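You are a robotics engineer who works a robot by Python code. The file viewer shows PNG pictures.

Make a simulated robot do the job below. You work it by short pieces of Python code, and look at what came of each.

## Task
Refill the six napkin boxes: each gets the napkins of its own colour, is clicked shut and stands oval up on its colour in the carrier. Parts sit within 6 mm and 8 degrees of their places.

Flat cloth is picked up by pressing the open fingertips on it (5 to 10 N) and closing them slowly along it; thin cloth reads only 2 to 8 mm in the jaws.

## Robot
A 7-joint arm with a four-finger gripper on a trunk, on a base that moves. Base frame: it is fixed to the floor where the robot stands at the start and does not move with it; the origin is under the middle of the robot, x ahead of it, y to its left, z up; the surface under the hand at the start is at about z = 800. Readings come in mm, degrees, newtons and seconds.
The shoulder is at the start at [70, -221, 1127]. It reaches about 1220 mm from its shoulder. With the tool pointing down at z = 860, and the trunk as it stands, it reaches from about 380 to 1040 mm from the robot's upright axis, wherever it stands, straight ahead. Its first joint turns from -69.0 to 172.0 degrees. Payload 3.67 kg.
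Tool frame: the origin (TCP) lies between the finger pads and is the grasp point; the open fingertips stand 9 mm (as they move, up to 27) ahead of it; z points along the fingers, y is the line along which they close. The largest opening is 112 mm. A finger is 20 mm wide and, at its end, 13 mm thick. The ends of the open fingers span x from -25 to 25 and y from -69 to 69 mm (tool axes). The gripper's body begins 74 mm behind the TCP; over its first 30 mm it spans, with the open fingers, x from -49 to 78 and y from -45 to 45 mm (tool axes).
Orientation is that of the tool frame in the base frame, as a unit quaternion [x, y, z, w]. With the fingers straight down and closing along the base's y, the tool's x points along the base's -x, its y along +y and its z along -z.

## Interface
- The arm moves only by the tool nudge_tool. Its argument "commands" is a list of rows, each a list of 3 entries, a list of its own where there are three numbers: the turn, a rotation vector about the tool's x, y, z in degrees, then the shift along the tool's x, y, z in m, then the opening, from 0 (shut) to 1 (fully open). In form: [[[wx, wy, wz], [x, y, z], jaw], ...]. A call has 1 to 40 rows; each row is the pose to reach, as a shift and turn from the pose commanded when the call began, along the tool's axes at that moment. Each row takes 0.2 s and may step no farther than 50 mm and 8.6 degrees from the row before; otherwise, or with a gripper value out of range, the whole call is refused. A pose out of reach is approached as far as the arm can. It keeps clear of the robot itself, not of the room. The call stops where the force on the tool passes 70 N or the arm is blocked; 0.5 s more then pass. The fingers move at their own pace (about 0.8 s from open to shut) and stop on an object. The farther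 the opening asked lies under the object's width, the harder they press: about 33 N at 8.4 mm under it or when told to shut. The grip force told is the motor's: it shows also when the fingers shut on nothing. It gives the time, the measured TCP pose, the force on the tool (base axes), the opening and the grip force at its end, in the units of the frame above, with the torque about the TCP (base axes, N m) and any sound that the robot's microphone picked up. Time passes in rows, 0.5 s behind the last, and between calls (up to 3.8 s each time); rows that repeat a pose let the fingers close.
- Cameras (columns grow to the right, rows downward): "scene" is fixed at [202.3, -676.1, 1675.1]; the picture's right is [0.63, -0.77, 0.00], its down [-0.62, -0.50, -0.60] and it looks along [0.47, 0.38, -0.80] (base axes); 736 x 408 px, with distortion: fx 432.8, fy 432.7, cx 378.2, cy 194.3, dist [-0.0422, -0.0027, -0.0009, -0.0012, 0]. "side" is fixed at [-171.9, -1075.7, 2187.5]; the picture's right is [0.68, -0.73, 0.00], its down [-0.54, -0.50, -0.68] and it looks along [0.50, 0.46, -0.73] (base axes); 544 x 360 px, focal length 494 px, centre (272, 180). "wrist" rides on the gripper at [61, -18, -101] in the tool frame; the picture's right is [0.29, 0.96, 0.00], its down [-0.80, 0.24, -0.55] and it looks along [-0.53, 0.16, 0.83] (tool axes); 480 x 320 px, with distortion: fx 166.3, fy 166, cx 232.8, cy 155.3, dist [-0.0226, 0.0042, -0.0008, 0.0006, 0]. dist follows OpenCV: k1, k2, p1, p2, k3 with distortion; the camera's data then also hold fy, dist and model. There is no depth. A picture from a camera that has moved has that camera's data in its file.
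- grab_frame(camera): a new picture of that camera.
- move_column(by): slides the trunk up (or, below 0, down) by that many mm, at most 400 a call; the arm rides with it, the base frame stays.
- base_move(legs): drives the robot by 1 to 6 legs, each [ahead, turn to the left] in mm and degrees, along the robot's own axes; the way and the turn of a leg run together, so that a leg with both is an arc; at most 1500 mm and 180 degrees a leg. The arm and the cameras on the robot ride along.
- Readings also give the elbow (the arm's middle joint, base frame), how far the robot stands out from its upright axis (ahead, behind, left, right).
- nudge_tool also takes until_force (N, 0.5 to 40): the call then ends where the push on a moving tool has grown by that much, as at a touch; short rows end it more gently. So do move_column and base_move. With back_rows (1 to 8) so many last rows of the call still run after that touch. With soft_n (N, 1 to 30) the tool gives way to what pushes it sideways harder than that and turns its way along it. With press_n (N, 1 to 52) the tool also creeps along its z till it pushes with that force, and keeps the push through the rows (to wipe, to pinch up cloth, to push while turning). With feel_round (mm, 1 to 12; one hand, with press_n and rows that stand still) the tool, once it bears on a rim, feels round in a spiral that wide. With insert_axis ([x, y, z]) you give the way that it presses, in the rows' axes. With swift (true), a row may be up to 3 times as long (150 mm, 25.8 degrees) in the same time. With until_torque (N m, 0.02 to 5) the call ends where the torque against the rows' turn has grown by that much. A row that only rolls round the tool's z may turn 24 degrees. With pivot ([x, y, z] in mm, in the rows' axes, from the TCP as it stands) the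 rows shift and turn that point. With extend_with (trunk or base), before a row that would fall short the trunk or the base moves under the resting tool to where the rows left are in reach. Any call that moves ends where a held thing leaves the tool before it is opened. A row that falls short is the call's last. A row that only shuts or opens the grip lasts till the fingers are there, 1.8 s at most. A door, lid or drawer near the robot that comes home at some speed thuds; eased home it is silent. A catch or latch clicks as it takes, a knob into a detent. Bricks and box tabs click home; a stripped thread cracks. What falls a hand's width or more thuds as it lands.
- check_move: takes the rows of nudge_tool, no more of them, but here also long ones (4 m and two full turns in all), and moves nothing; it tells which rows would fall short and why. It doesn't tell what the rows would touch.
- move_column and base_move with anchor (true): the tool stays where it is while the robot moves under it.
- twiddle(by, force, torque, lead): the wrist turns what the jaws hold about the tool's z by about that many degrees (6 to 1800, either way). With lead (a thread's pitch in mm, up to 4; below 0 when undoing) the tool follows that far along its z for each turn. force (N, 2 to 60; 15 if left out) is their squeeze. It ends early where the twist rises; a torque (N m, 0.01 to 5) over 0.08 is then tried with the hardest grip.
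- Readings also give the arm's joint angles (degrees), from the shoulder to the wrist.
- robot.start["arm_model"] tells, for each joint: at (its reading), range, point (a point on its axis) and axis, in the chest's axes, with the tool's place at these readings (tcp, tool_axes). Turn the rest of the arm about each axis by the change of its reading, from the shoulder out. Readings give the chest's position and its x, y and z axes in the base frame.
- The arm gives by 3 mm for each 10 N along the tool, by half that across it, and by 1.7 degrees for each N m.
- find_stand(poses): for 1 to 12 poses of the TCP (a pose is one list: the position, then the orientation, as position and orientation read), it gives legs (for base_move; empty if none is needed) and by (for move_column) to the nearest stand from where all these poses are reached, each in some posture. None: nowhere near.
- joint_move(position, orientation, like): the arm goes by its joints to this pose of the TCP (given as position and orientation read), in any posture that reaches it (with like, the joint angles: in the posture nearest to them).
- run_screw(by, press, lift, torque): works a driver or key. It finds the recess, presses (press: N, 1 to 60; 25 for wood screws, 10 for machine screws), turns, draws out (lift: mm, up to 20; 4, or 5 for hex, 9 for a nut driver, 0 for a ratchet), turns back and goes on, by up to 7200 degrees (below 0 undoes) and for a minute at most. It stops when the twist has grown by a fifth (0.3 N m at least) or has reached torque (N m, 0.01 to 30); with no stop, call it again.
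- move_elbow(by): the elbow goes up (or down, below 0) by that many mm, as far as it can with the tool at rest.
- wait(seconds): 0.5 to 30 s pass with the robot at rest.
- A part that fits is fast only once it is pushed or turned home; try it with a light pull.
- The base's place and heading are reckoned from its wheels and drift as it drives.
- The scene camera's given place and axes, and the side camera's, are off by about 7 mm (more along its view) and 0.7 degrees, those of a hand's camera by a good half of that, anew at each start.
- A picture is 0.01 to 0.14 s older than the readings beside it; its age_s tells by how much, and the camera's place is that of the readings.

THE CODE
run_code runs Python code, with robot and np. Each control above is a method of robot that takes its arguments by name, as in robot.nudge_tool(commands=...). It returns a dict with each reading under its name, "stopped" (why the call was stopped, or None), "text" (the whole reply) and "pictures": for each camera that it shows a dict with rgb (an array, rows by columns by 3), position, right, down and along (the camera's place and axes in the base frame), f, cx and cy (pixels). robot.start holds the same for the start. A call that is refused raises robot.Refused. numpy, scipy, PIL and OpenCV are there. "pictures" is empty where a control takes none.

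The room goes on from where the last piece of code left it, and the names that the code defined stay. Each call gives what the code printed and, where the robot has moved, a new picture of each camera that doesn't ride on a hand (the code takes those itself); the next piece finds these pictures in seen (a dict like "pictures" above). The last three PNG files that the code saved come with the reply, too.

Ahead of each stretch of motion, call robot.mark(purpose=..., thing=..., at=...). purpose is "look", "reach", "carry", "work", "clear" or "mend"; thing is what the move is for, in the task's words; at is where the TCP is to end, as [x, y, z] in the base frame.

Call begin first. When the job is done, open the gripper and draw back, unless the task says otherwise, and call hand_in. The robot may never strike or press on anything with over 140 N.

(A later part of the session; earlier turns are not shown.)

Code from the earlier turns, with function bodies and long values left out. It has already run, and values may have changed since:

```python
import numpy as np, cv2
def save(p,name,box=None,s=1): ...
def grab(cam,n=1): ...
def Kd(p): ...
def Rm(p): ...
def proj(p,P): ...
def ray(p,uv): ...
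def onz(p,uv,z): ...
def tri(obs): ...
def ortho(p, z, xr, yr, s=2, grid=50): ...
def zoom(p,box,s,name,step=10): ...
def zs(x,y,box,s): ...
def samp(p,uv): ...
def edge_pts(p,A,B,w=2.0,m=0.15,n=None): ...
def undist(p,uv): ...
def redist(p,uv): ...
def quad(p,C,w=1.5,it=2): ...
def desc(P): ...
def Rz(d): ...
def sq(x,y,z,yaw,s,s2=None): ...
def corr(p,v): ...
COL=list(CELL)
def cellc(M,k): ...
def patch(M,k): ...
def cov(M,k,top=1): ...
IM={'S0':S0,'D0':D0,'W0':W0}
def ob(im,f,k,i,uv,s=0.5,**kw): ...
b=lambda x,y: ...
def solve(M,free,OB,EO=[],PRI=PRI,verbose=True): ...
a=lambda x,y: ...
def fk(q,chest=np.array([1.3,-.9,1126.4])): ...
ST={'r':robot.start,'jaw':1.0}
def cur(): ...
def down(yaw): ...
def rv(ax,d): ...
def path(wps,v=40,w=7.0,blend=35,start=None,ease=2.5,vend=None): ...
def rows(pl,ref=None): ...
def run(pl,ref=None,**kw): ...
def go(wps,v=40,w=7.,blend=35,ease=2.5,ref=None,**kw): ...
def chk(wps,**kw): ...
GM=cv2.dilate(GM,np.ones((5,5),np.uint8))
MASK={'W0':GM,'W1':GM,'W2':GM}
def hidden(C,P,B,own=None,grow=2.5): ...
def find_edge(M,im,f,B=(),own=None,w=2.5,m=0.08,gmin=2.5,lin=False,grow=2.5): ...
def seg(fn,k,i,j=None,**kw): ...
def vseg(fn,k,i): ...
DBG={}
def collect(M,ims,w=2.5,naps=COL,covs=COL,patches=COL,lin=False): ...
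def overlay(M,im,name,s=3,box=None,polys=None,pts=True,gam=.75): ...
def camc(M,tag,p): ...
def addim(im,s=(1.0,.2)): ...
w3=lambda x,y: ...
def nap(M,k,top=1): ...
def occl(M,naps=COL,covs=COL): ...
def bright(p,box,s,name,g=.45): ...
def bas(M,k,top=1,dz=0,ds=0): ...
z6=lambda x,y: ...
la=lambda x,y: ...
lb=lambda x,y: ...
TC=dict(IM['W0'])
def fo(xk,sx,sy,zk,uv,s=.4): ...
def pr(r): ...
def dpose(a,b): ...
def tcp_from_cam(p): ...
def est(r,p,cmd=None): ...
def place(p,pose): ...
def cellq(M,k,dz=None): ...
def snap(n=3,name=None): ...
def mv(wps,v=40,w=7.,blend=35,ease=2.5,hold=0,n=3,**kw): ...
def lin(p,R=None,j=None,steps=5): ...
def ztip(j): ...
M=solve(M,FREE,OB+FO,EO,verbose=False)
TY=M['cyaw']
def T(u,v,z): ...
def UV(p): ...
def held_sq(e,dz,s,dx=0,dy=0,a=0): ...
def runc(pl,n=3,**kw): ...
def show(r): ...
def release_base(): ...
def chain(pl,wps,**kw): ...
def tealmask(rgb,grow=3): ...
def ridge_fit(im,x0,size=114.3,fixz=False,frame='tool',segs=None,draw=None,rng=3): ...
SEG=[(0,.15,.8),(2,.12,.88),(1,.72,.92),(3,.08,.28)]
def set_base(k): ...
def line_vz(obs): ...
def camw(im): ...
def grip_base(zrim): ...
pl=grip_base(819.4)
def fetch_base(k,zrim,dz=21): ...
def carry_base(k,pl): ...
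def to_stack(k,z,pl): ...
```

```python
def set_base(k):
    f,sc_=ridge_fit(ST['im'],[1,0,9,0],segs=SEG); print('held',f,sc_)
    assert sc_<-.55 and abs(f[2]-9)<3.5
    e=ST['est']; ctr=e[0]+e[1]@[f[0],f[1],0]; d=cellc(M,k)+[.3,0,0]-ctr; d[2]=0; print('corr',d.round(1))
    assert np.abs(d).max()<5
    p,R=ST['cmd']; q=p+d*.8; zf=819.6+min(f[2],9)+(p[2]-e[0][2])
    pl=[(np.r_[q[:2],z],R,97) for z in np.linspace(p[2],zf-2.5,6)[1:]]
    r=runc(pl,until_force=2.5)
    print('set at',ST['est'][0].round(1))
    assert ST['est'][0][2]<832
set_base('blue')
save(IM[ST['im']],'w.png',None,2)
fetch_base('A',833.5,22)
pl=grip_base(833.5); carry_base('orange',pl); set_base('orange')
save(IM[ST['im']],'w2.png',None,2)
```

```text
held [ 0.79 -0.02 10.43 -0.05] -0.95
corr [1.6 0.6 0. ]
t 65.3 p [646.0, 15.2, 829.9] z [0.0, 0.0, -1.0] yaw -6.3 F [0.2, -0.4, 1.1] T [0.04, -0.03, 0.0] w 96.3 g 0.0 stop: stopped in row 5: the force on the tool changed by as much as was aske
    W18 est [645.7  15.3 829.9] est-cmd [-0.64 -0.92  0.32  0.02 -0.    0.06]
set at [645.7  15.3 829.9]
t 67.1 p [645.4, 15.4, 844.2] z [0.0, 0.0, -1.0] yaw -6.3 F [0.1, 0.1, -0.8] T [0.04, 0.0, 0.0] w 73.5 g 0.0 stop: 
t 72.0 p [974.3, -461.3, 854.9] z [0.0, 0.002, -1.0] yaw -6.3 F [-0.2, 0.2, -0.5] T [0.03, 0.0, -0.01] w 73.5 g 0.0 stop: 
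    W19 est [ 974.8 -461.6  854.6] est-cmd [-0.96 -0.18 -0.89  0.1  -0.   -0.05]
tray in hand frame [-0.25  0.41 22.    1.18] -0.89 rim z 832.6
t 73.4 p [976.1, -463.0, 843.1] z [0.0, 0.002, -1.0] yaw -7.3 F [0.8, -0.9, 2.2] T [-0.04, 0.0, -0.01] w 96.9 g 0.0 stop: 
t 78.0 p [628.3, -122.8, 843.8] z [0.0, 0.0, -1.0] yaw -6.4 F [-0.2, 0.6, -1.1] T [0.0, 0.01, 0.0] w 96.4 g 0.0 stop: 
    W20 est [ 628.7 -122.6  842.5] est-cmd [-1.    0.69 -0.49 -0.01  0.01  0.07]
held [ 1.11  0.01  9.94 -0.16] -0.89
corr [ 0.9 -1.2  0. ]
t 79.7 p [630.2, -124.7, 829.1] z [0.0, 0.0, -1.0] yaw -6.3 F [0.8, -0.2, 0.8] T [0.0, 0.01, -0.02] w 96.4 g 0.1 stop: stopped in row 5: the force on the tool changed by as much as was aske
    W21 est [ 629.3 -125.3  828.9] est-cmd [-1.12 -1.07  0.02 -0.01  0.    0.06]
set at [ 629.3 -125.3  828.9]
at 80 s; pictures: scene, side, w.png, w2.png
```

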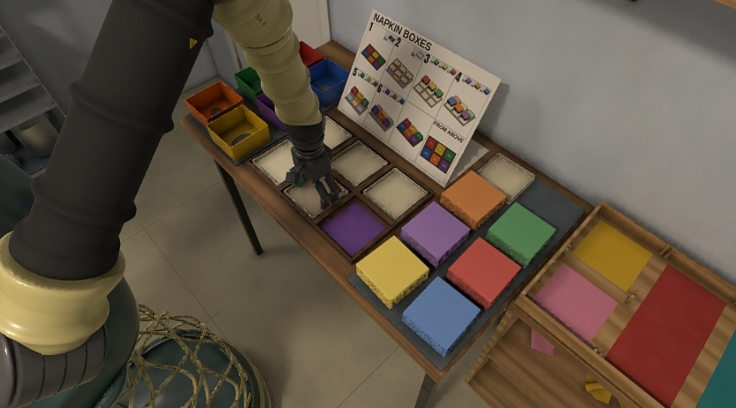

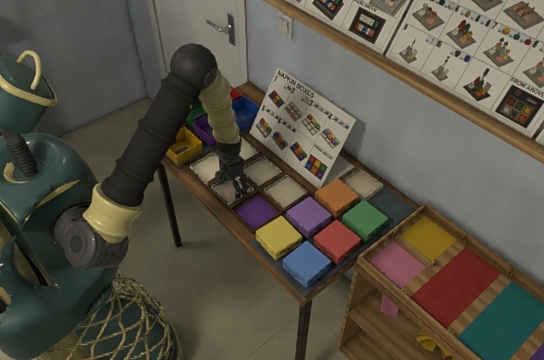

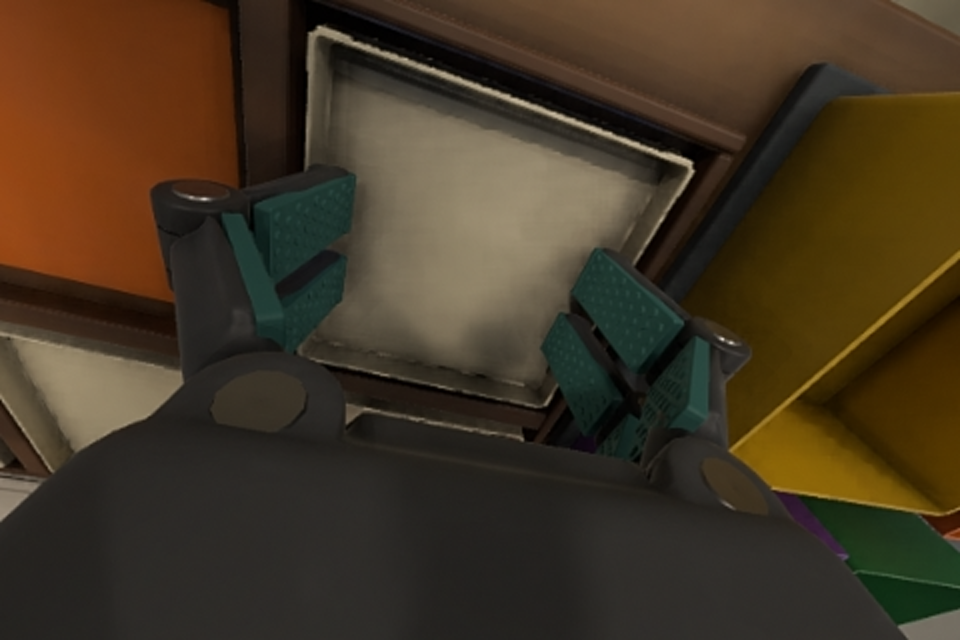

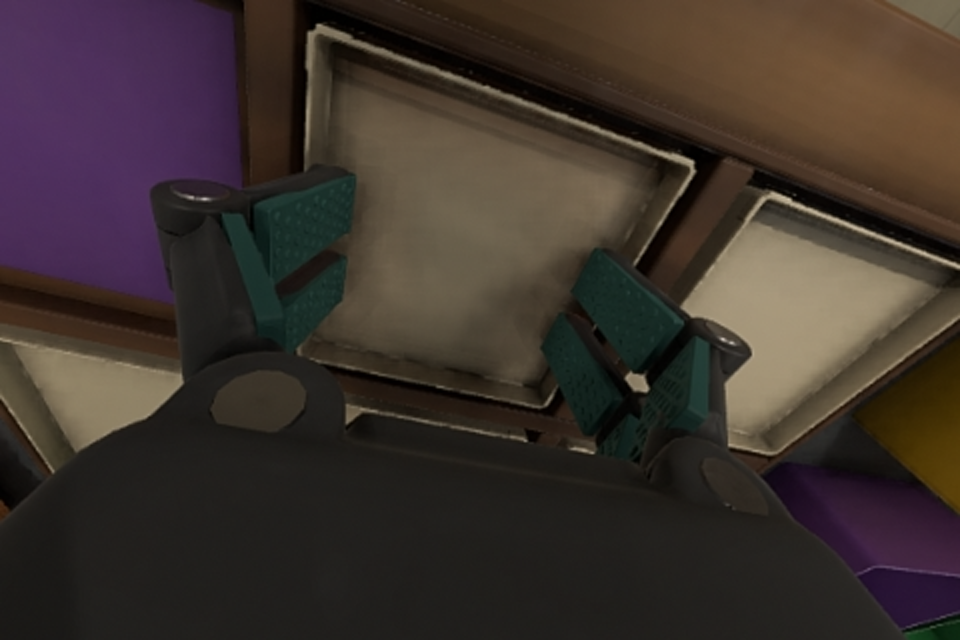

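```python
fetch_base('A',819.4,22)
pl=grip_base(819.4); carry_base('purple',pl); set_base('purple')
save(IM[ST['im']],'w2.png',None,3)
bright(IM['W15'],(0,0,200,260),5,'a.png',.5)
```

```text
t 81.2 p [629.6, -124.4, 844.0] z [0.002, 0.002, -1.0] yaw -6.3 F [0.6, -0.8, 0.3] T [0.01, 0.01, 0.0] w 78.8 g 0.4 stop: 
t 85.5 p [975.5, -462.3, 841.2] z [0.0, 0.002, -1.0] yaw -6.3 F [-0.2, 0.4, -0.1] T [0.03, 0.03, -0.01] w 73.9 g 0.0 stop: 
    W22 est [ 975.5 -462.   841.8] est-cmd [-0.3  -0.52  0.37  0.1  -0.03 -0.03]
tray in hand frame [-0.55  0.41 22.24 -0.9 ] -0.88 rim z 819.5
t 87.0 p [976.3, -462.8, 829.1] z [0.0, 0.002, -1.0] yaw -5.4 F [0.4, 0.0, 1.5] T [-0.01, -0.01, 0.04] w 96.9 g 0.0 stop: 
t 91.3 p [613.1, -262.5, 842.3] z [-0.002, -0.002, -1.0] yaw -6.4 F [0.2, 1.1, -0.4] T [-0.01, 0.02, -0.03] w 96.3 g 0.1 stop: 
    W23 est [ 612.5 -262.9  842.1] est-cmd [-1.83 -0.54 -0.88 -0.13  0.13 -0.01]
held [ 3.72 -0.03  9.26 -0.02] -0.76
corr [ 4.3 -0.2  0. ]
t 93.0 p [615.9, -262.5, 828.3] z [-0.002, 0.0, -1.0] yaw -6.4 F [0.5, -0.9, -0.6] T [0.0, -0.02, 0.02] w 96.3 g 0.0 stop: stopped in row 5: the force on the tool changed by as much as was aske
    W24 est [ 615.7 -262.8  829.2] est-cmd [-2.09 -0.23  0.72 -0.08  0.1  -0.03]
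set at [ 615.7 -262.8  829.2]
at 93 s; pictures: scene, side, w2.png, a.png
```

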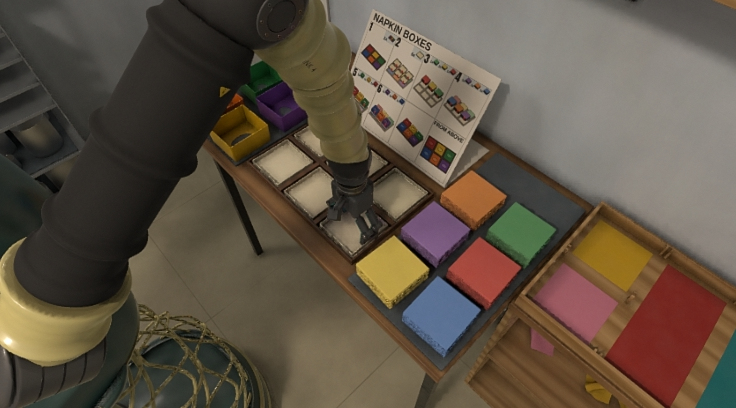

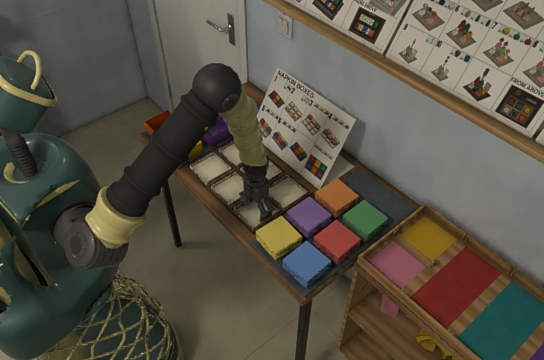

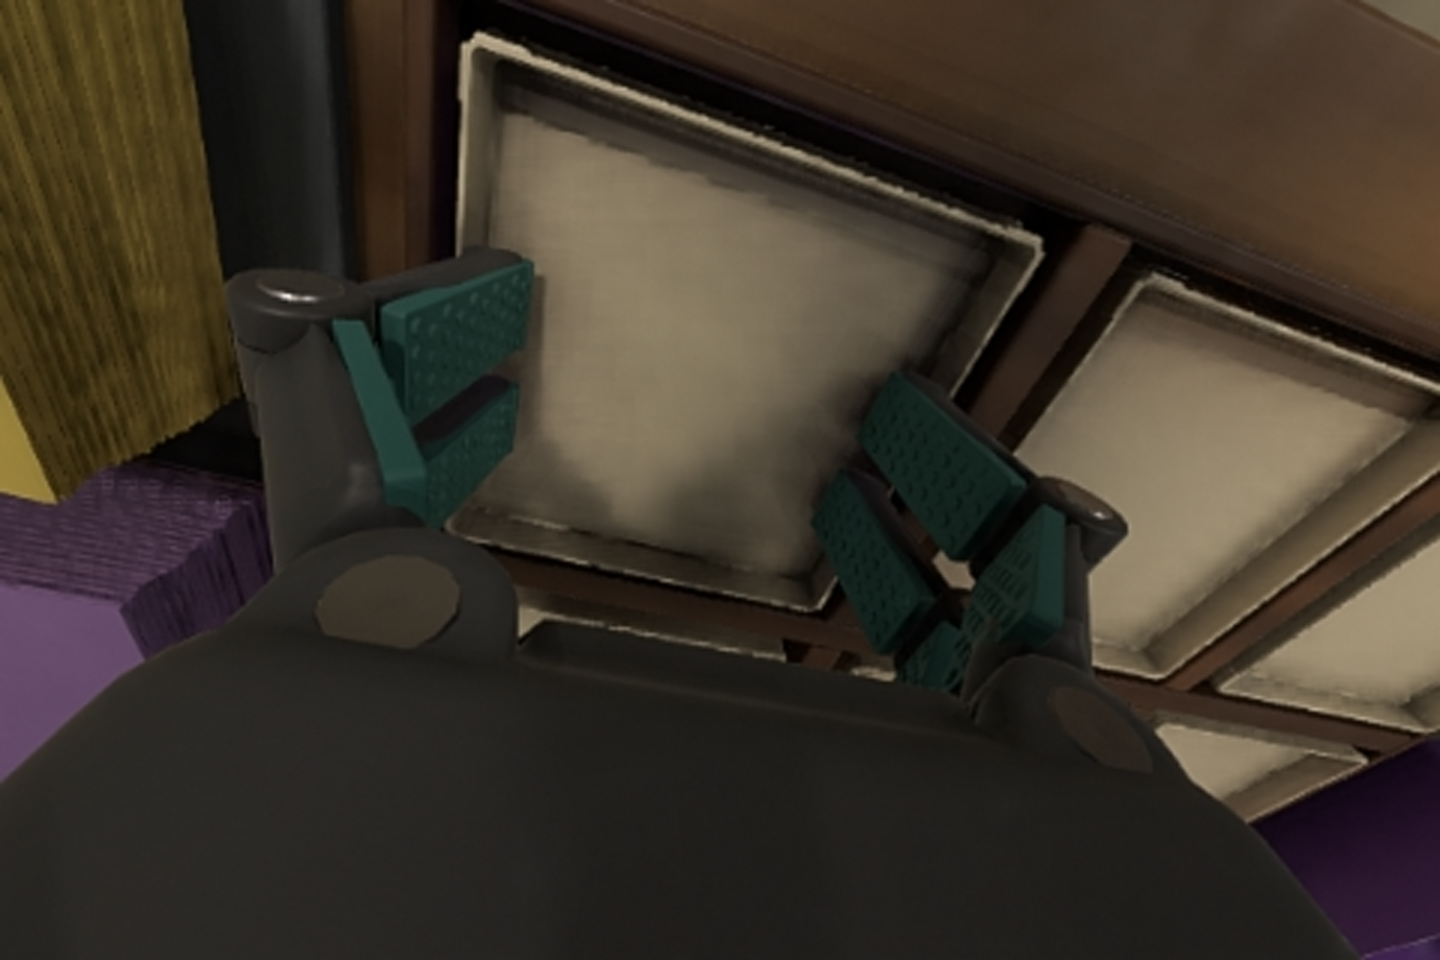

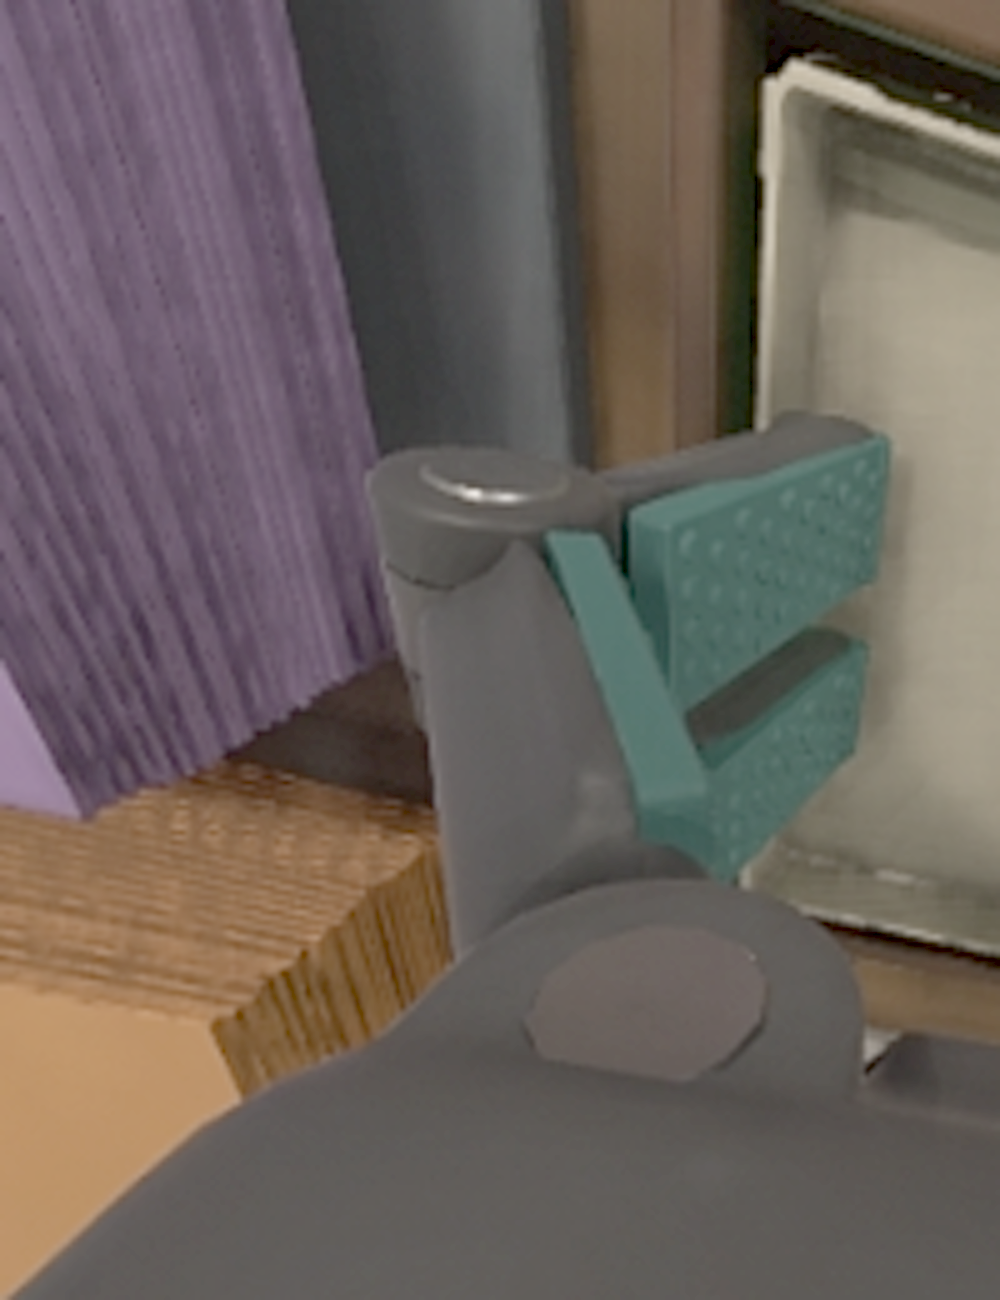

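```python
print(ridge_fit('W24',[1,0,9,0],segs=SEG,rng=1))
ZN=862.3
def nap_pose(k): return np.array([M['n_%s_x'%k],M['n_%s_y'%k],0]),M['n_%s_a'%k]
def sq_fit(im,x0,size,mask=None,fixz=True,draw=None,ws=(5,2.5,1.5),sides=(0,1,2,3),cam=None,wt=(1,1,.5,1)):
    """square face (x,y,z,yaw) in the tool frame, by its edges"""
    tag='WX'; q=dict(TC); q['rgb']=IM[im]['rgb']; IM[tag]=q; MASK[tag]=GM if mask is None else mask
    m=dict(M); m.update(qx=x0[0],qy=x0[1],qz=x0[2],qa=x0[3])
    fs=[(lambda m,i=i:sq(m['qx'],m['qy'],m['qz'],m['qa'],size)[[i,(i+1)%4]]) for i in range(4)]
    for w in ws:
        E=[];DBG[tag]=[]
        for i in sides:
            r=find_edge(m,tag,fs[i],(),w=w,m=.05)
            if r: E.append((tag,fs[i],r[0],.3/wt[i])); DBG[tag].append(r[1])
        m=solve(m,['qx','qy','qa']+([] if fixz else ['qz']),[],E,PRI={'qz':(x0[2],3)},verbose=False)
    x=np.array([m['qx'],m['qy'],m['qz'],m['qa']])
    if draw: overlay(m,tag,draw,3,None,[sq(*x,size)],gam=.8)
    return x.round(2),len(E)
def in_tool(P,yaw=None):
    p,R=ST['est']; q=R.T@(np.array(P)-p)
    if yaw is None: return q
    d=R.T@Rz(yaw)@[0,1,0]; return np.r_[q,np.degrees(np.arctan2(-d[0],d[1]))]
def to_nap(k,first=(),zc=905):
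    c,a=nap_pose(k); p=ST['cmd'][0]; d=c-p; d[2]=0; d/=np.linalg.norm(d)
    robot.mark(purpose='reach',thing=k+' napkins',at=[c[0],c[1],ZN-12])
    b=np.array([1.,.5,0])
    wp=[(np.r_[(p+d*8)[:2],zc-5],None,112),(c+b-d*25+[0,0,zc],down(a),112),(c+b+[0,0,zc-8],None,None),(c+b+[0,0,ZN+21],None,None)]
    runc(chain(list(first),wp,v=40,blend=22,ease=3),n=5)
robot.mark(purpose='clear',thing='base of a napkin box',at=(ST['cmd'][0]+[0,0,14]).tolist())
p,R=ST['cmd']; runc(release_base()+[(p+[0,0,28],R,74)],n=0)
to_nap('green')
c,a=nap_pose('green'); x0=in_tool(c+[0,0,ZN],a); print('expected',x0.round(2))
print(sq_fit(ST['im'],x0,109.6,fixz=False)); print(sq_fit(ST['im'],x0,109.6,draw='a.png'))
```

```text
(array([ 1.76, -0.29,  9.75,  0.18]), np.float64(-0.99))
t 95.0 p [617.5, -264.0, 858.5] z [0.0, 0.0, -1.0] yaw -6.4 F [-0.5, 0.2, 0.2] T [0.02, -0.02, -0.02] w 74.4 g 0.0 stop: 
t 98.8 p [823.6, -581.6, 884.6] z [-0.004, 0.004, -1.0] yaw -5.4 F [-0.7, 0.0, 0.6] T [-0.02, 0.03, -0.03] w 111.7 g 0.0 stop: 
    W25 est [ 824.5 -582.1  884.8] est-cmd [-0.31 -0.15  1.5   0.19  0.16  0.03]
expected [ 0.58 -0.48 22.5   0.03]
(array([ 0.31,  0.49, 21.94,  0.11]), 4)
(array([ 0.12,  0.49, 22.5 ,  0.11]), 4)
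at 99 s; pictures: scene, side, a.png
```

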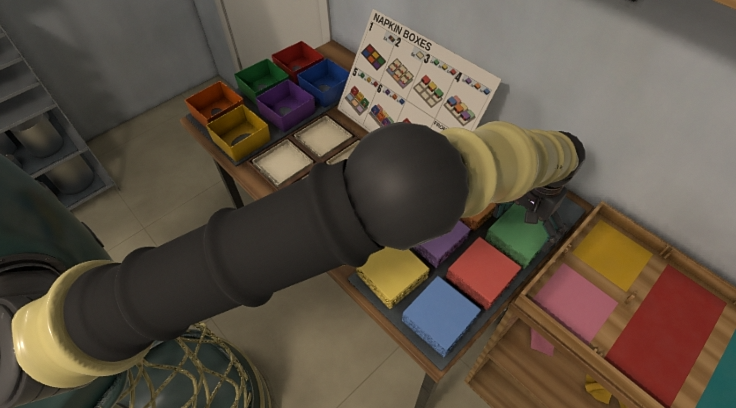

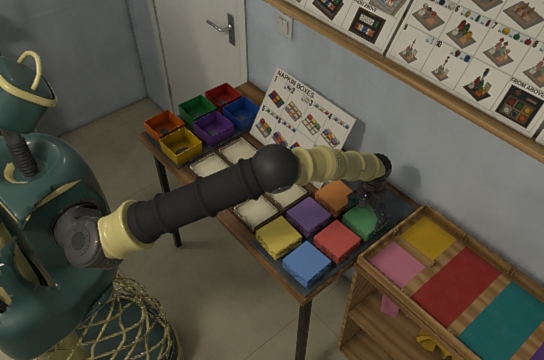

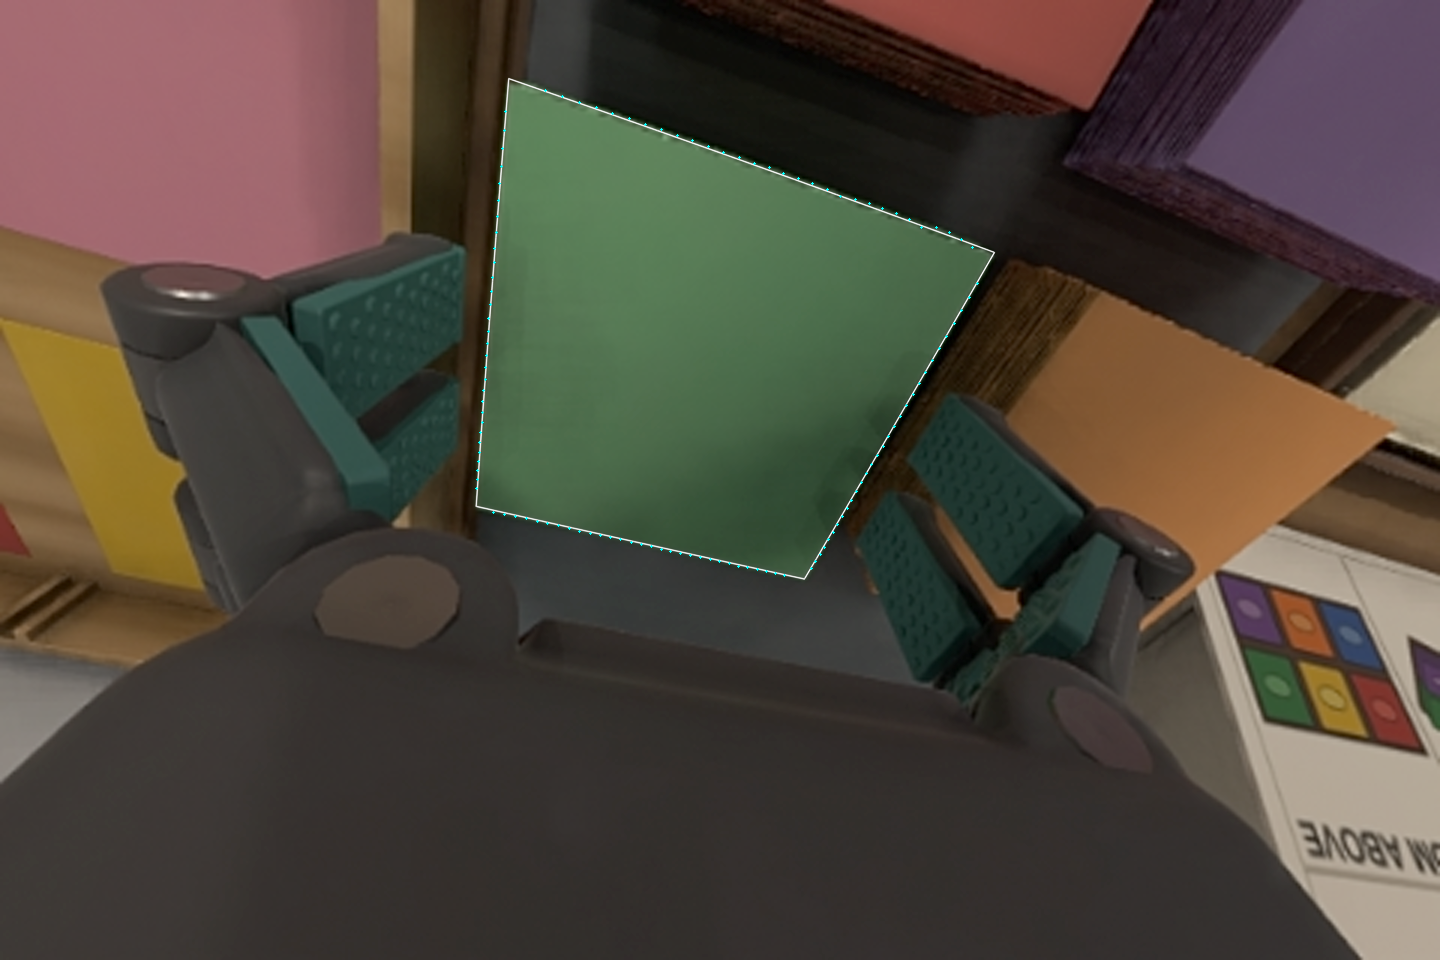

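```python
def enter_nap(f):
    p,R=ST['cmd']; top=p+R@f[:3]; R0=R@Rz(f[3])
    seq=[(1.5,-8,2),(2,-3.5,3.5),(2,0,3.5),(.3,.3,3.5),(-1.3,.6,3.5),(-1.3,2,2.2),(-1.2,4,1),(-.9,8,0),(-.5,13,0),(-.3,18,0),(0,22,0)]
    pl=[]
    for dl,d,al in seq:
        Ri=R0@rv([1,0,0],al); pl.append((top+R0@[0,dl,d]-Ri@[0,0,9],Ri,112))
    assert (pl[2][1]@[0,1,0])[2]<0
    return runc(pl,until_force=4)
f,_=sq_fit(ST['im'],x0,110,fixz=False); print(f)
r=enter_nap(f)
save(IM[ST['im']],'w.png',None,3)
```

```text
[ 0.1   0.55 22.39  0.11]
t 101.5 p [823.8, -582.3, 850.2] z [-0.002, 0.002, -1.0] yaw -5.4 F [0.3, -0.1, 0.1] T [0.03, -0.04, -0.01] w 111.7 g 0.1 stop: 
    W26 est [ 823.5 -581.5  849.5] est-cmd [-1.28 -0.12  1.54  0.1   0.1   0.1 ]
at 102 s; pictures: scene, side, w.png
```

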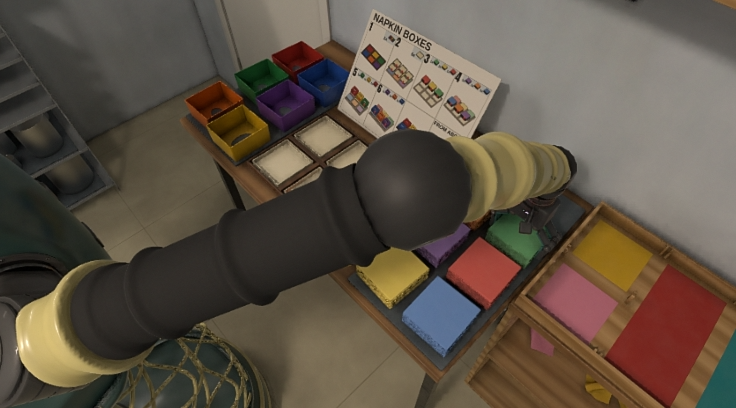

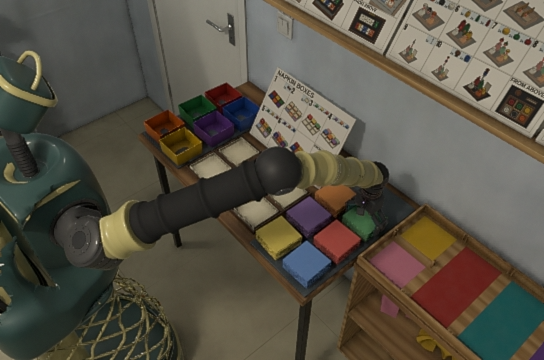

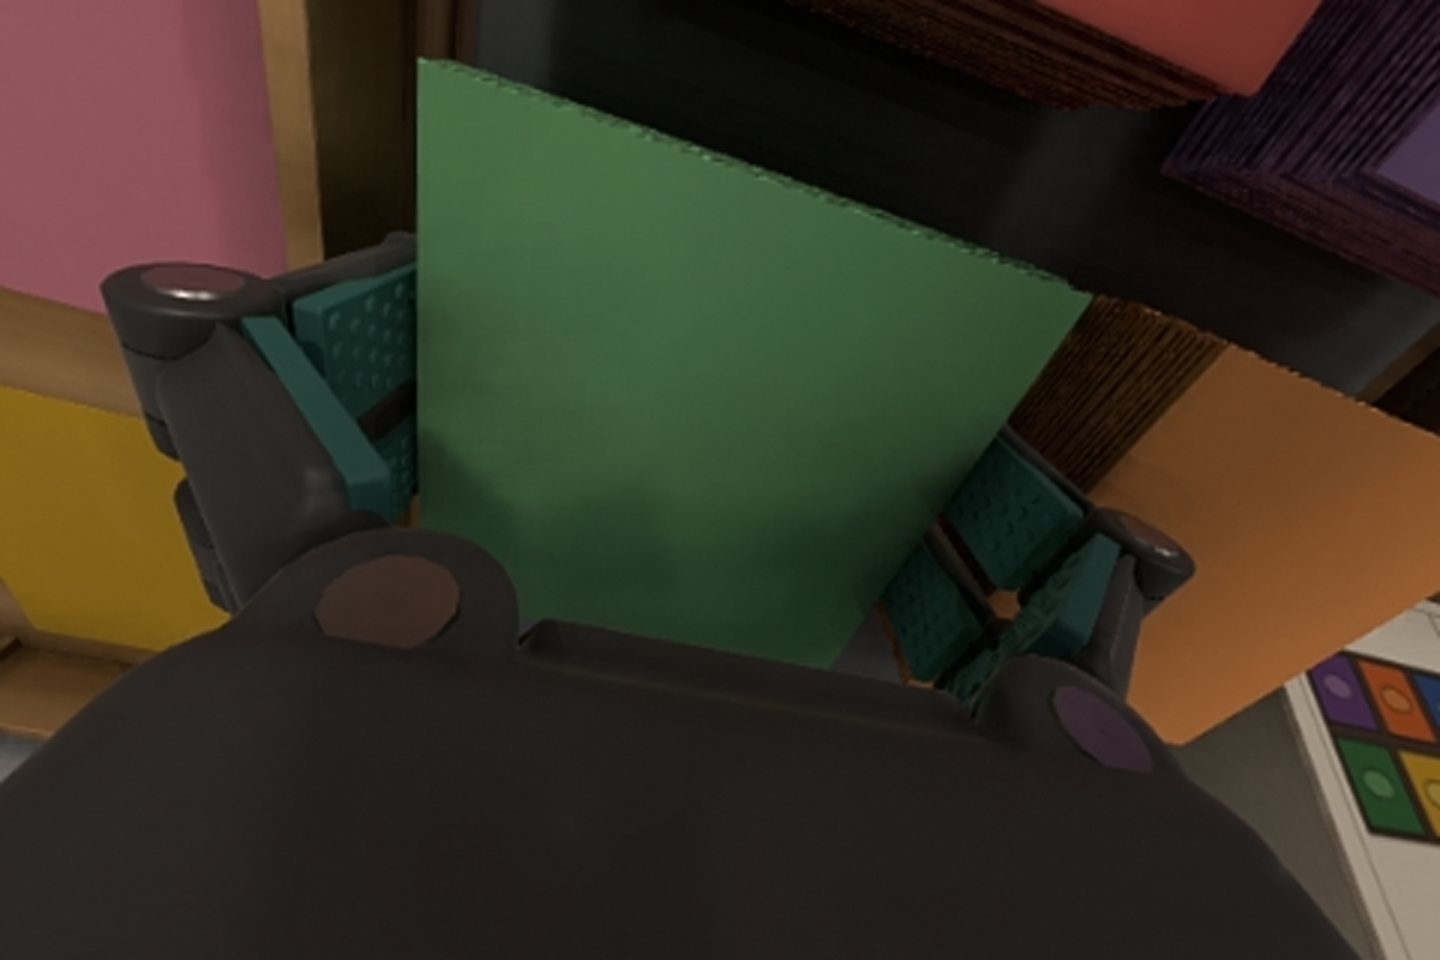

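```python
TRAY={}
for k,im in dict(red='W9',yellow='W12',green='W15',blue='W18',orange='W21',purple='W24').items():
    f,s_=ridge_fit(im,[1,0,9,0],segs=SEG,rng=1); p,R=IM[im]['pose']; ctr=p+R@f[:3]; d=R@Rz(f[3])@[0,1,0]
    TRAY[k]=np.r_[ctr,np.degrees(np.arctan2(-d[0],d[1]))]; print(k,f,s_,TRAY[k].round(1),(ctr-cellc(M,k))[:2].round(1))
print(sq_fit('W26',[0,0,-12.5,0],110,fixz=False,sides=(1,2,3)))
p,R=ST['cmd']
r=runc([(p,R,105)]*2)
```

```text
red [ 1.34  0.38  8.13 -0.29] -0.98 [783.1  -0.6 819.8  -6.2] [ 0.4 -0.6]
yellow [0.73 0.15 9.26 0.38] -0.98 [ 766.3 -138.8  818.9   -6.7] [-1.   0.3]
green [ 1.01 -0.07  8.69  0.02] -0.98 [ 752.8 -279.   819.9   -6.4] [ 0.9 -0.9]
blue [ 1.12 -0.07  9.96 -0.05] -0.99 [644.6  15.4 819.9  -6.3] [ 1. -0.]
orange [ 1.32 -0.    9.45 -0.08] -0.99 [ 628.  -125.2  819.4   -6.3] [-0.2 -1.5]
purple [ 1.76 -0.29  9.75  0.18] -0.99 [ 613.9 -262.9  819.4   -6.6] [ 1.1 -0.1]
(array([ -0.08,  -0.03, -13.45,   0.01]), 3)
t 102.3 p [824.7, -582.0, 849.0] z [-0.002, 0.004, -1.0] yaw -5.4 F [0.0, 0.1, 2.0] T [-0.03, 0.0, -0.02] w 110.0 g 17.0 stop: 
    {'mean force': [-0.61, -0.66, 1.05]}
    W27 est [ 824.8 -582.8  848.6] est-cmd [ 0.08 -1.4   0.69  0.17  0.07  0.13]
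at 102 s; pictures: scene, side
```

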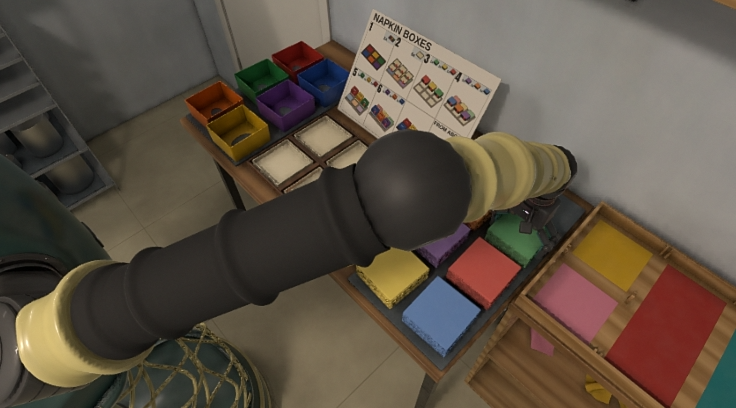

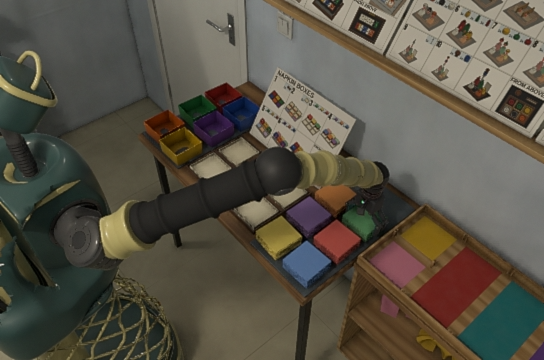

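```python
def carry_nap(k,zc=915):
    t=TRAY[k]; p=ST['cmd'][0]; c=np.array([t[0]+1,t[1]+.5,0]); d=c-p; d[2]=0; d/=np.linalg.norm(d)
    robot.mark(purpose='carry',thing=k+' napkins',at=[t[0],t[1],835])
    u0,v0,_=UV(p); uc,vc,_=UV(c)
    wp=[(p+[0,0,30],None,None),(np.r_[(p+d*3)[:2],zc],None,None)]
    if u0>800 and vc>-300: wp+=[(T(min(uc+20,785),-345,zc),None,None)]
    wp+=[(c-d*6+[0,0,zc-3],down(t[3]),None),(c+[0,0,885],None,None),(c+[0,0,857],None,None)]
    runc(chain([],wp,v=38,blend=20,ease=3),n=5)
carry_nap('green')
print(sq_fit(ST['im'],[0,0,-13.5,0],110,fixz=False,sides=(1,2,3)))
def trayq(k,s=114.3): t=TRAY[k]; return sq(t[0],t[1],819.6,t[3],s)
overlay(M,ST['im'],'a.png',3,None,[trayq(k) for k in COL],pts=False,gam=.7)
save(seen['scene'],'b.png',(430,170,600,300),6)
```

```text
t 105.7 p [752.6, -278.7, 857.2] z [0.0, 0.0, -1.0] yaw -6.5 F [0.5, -0.1, -0.6] T [-0.01, 0.0, 0.03] w 110.0 g 17.2 stop: 
    W28 est [ 753.4 -279.   856.8] est-cmd [-0.38 -0.49 -0.2  -0.01  0.03 -0.09]
(array([  1.75,   0.62, -13.27,   0.04]), 3)
at 106 s; pictures: scene, side, a.png, b.png
```

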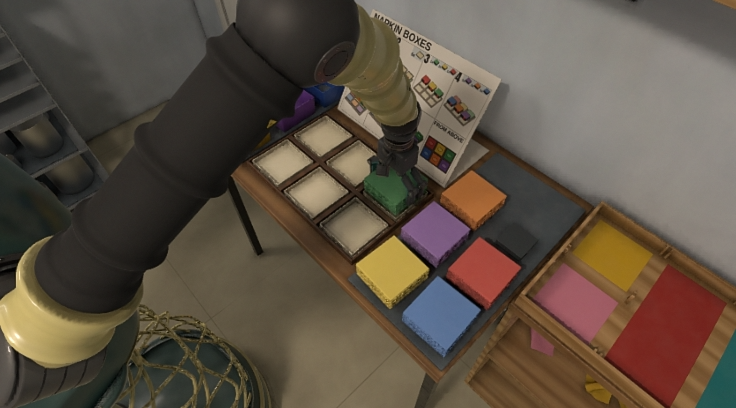

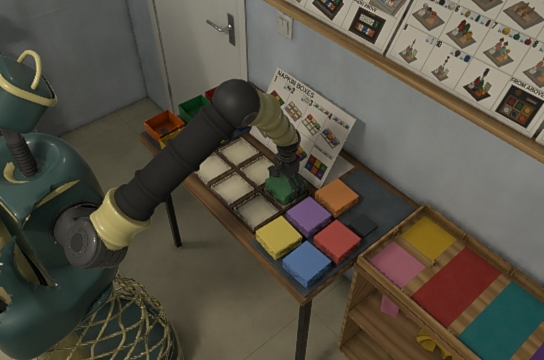

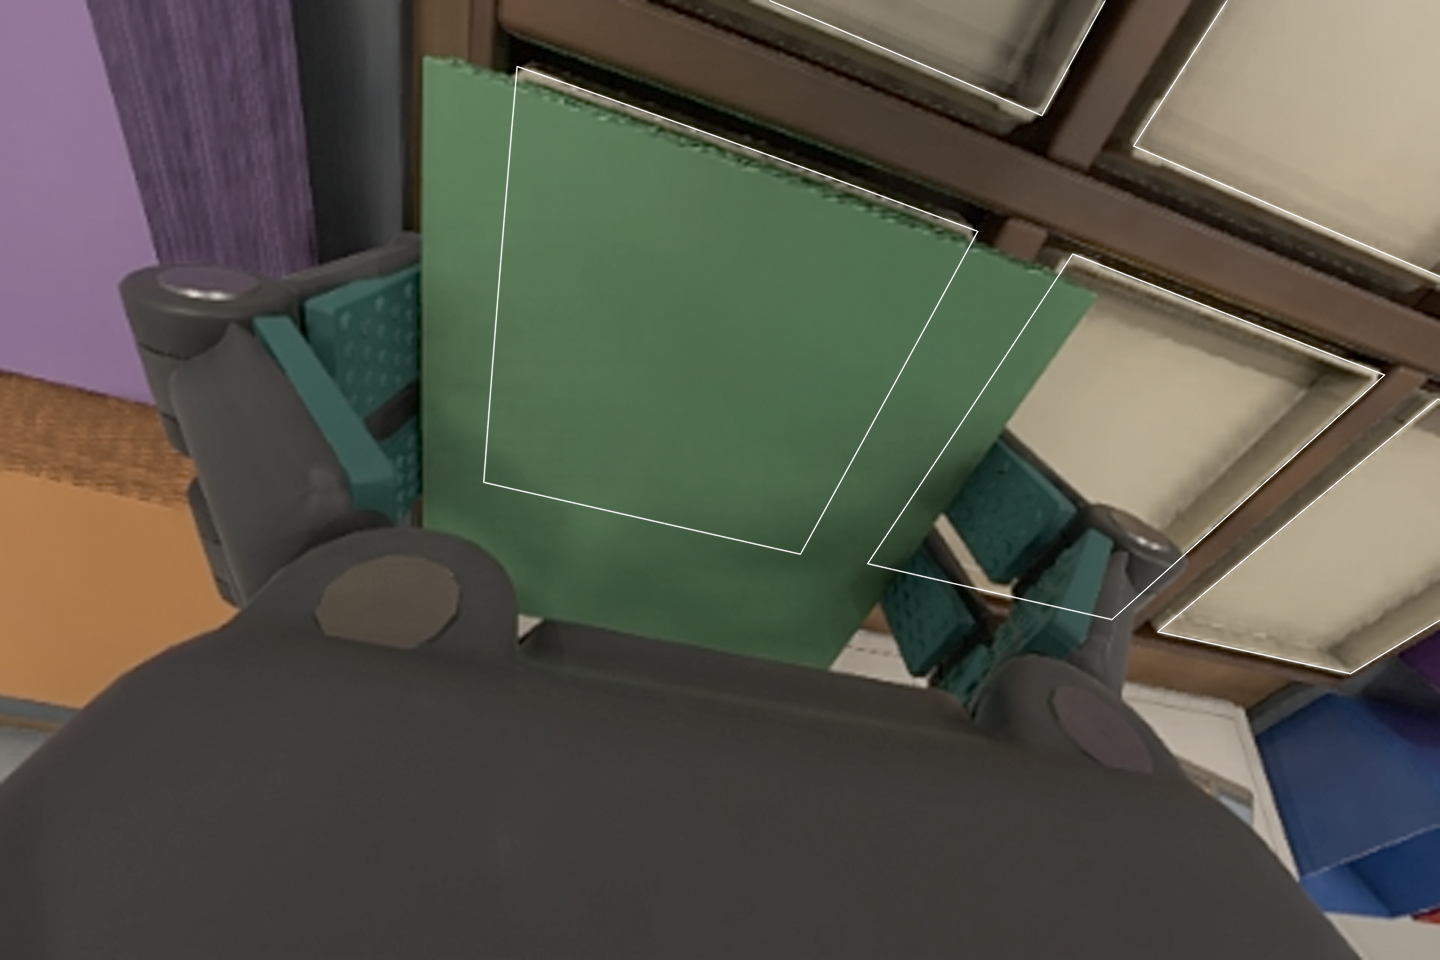

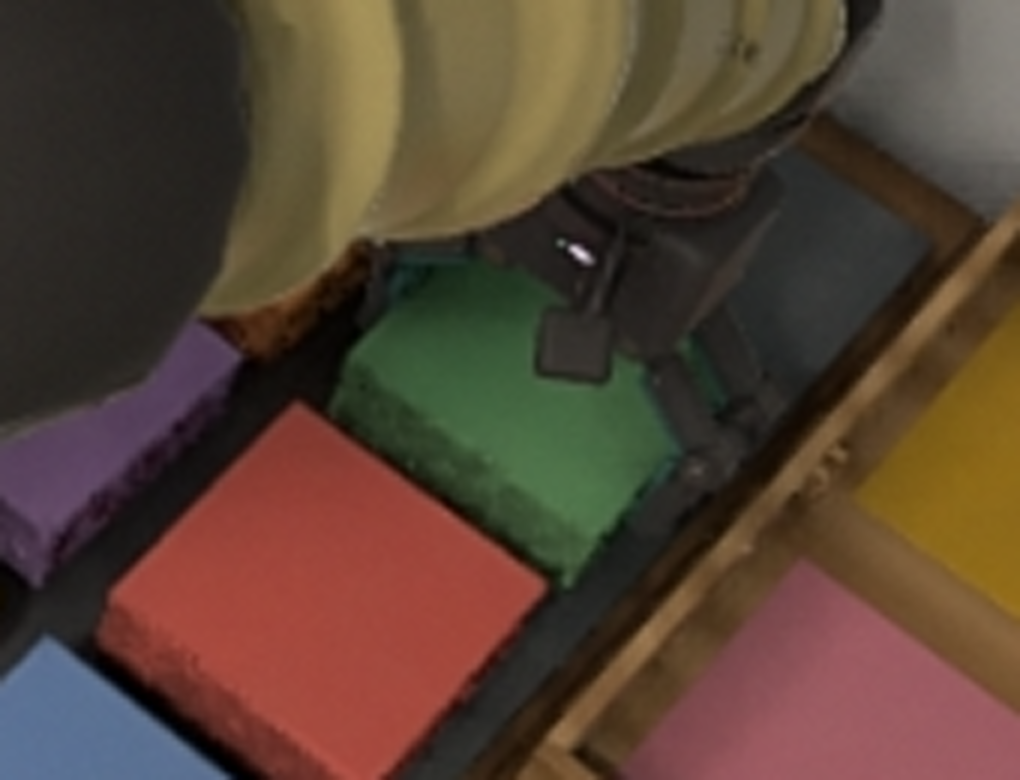

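```python
def insert_nap(k,fx=0.1):
    f,_=sq_fit(ST['im'],[fx,0.5,-13.3,0],110,fixz=False,sides=(1,2,3)); print('held',f)
    t=TRAY[k]; tt=in_tool([t[0],t[1],819.6],t[3]); print('tray in tool',tt.round(2))
    p,R=ST['cmd']; top=p+R@tt[:3]; R0=R@Rz(tt[3]-f[3]); b=np.array([fx,f[1],f[2]+40])
    seq=[(-1,-8,1.3),(-1.3,-5,2.5),(-1.3,-1.8,2.5),(0,-1.6,2.5),(1,-1.4,2.5),(1,1.5,1.5),(.8,4.5,.5),(.3,8,0),(0,11,0),(0,14.5,0)]
    pl=[]
    for o,d,al in seq:
        Ri=R0@rv([1,-1,0],al*2**.5) if al else R0
        pl.append((top+R0@[o,o,d]-Ri@b,Ri,105))
    assert (pl[2][1]@[1,1,0])[2]<0
    r=runc(pl,until_force=4)
    print('stack bottom z',round(ST['est'][0][2]-b[2],1))
    return ST['est'][0][2]-b[2]
insert_nap('green')
save(IM[ST['im']],'w.png',None,3)
```

```text
held [  1.76   0.63 -13.26   0.01]
tray in tool [ 0.6  -0.07 37.2  -0.09]
t 108.3 p [752.4, -279.1, 837.3] z [-0.002, -0.002, -1.0] yaw -6.1 F [0.1, -0.4, -1.1] T [0.0, 0.01, -0.03] w 110.0 g 16.9 stop: stopped in row 10: the force on the tool changed by as much as was ask
    W29 est [ 752.3 -278.9  837. ] est-cmd [-0.73 -0.01 -0.65  0.    0.1   0.25]
stack bottom z 810.3
at 108 s; pictures: scene, side, w.png
```

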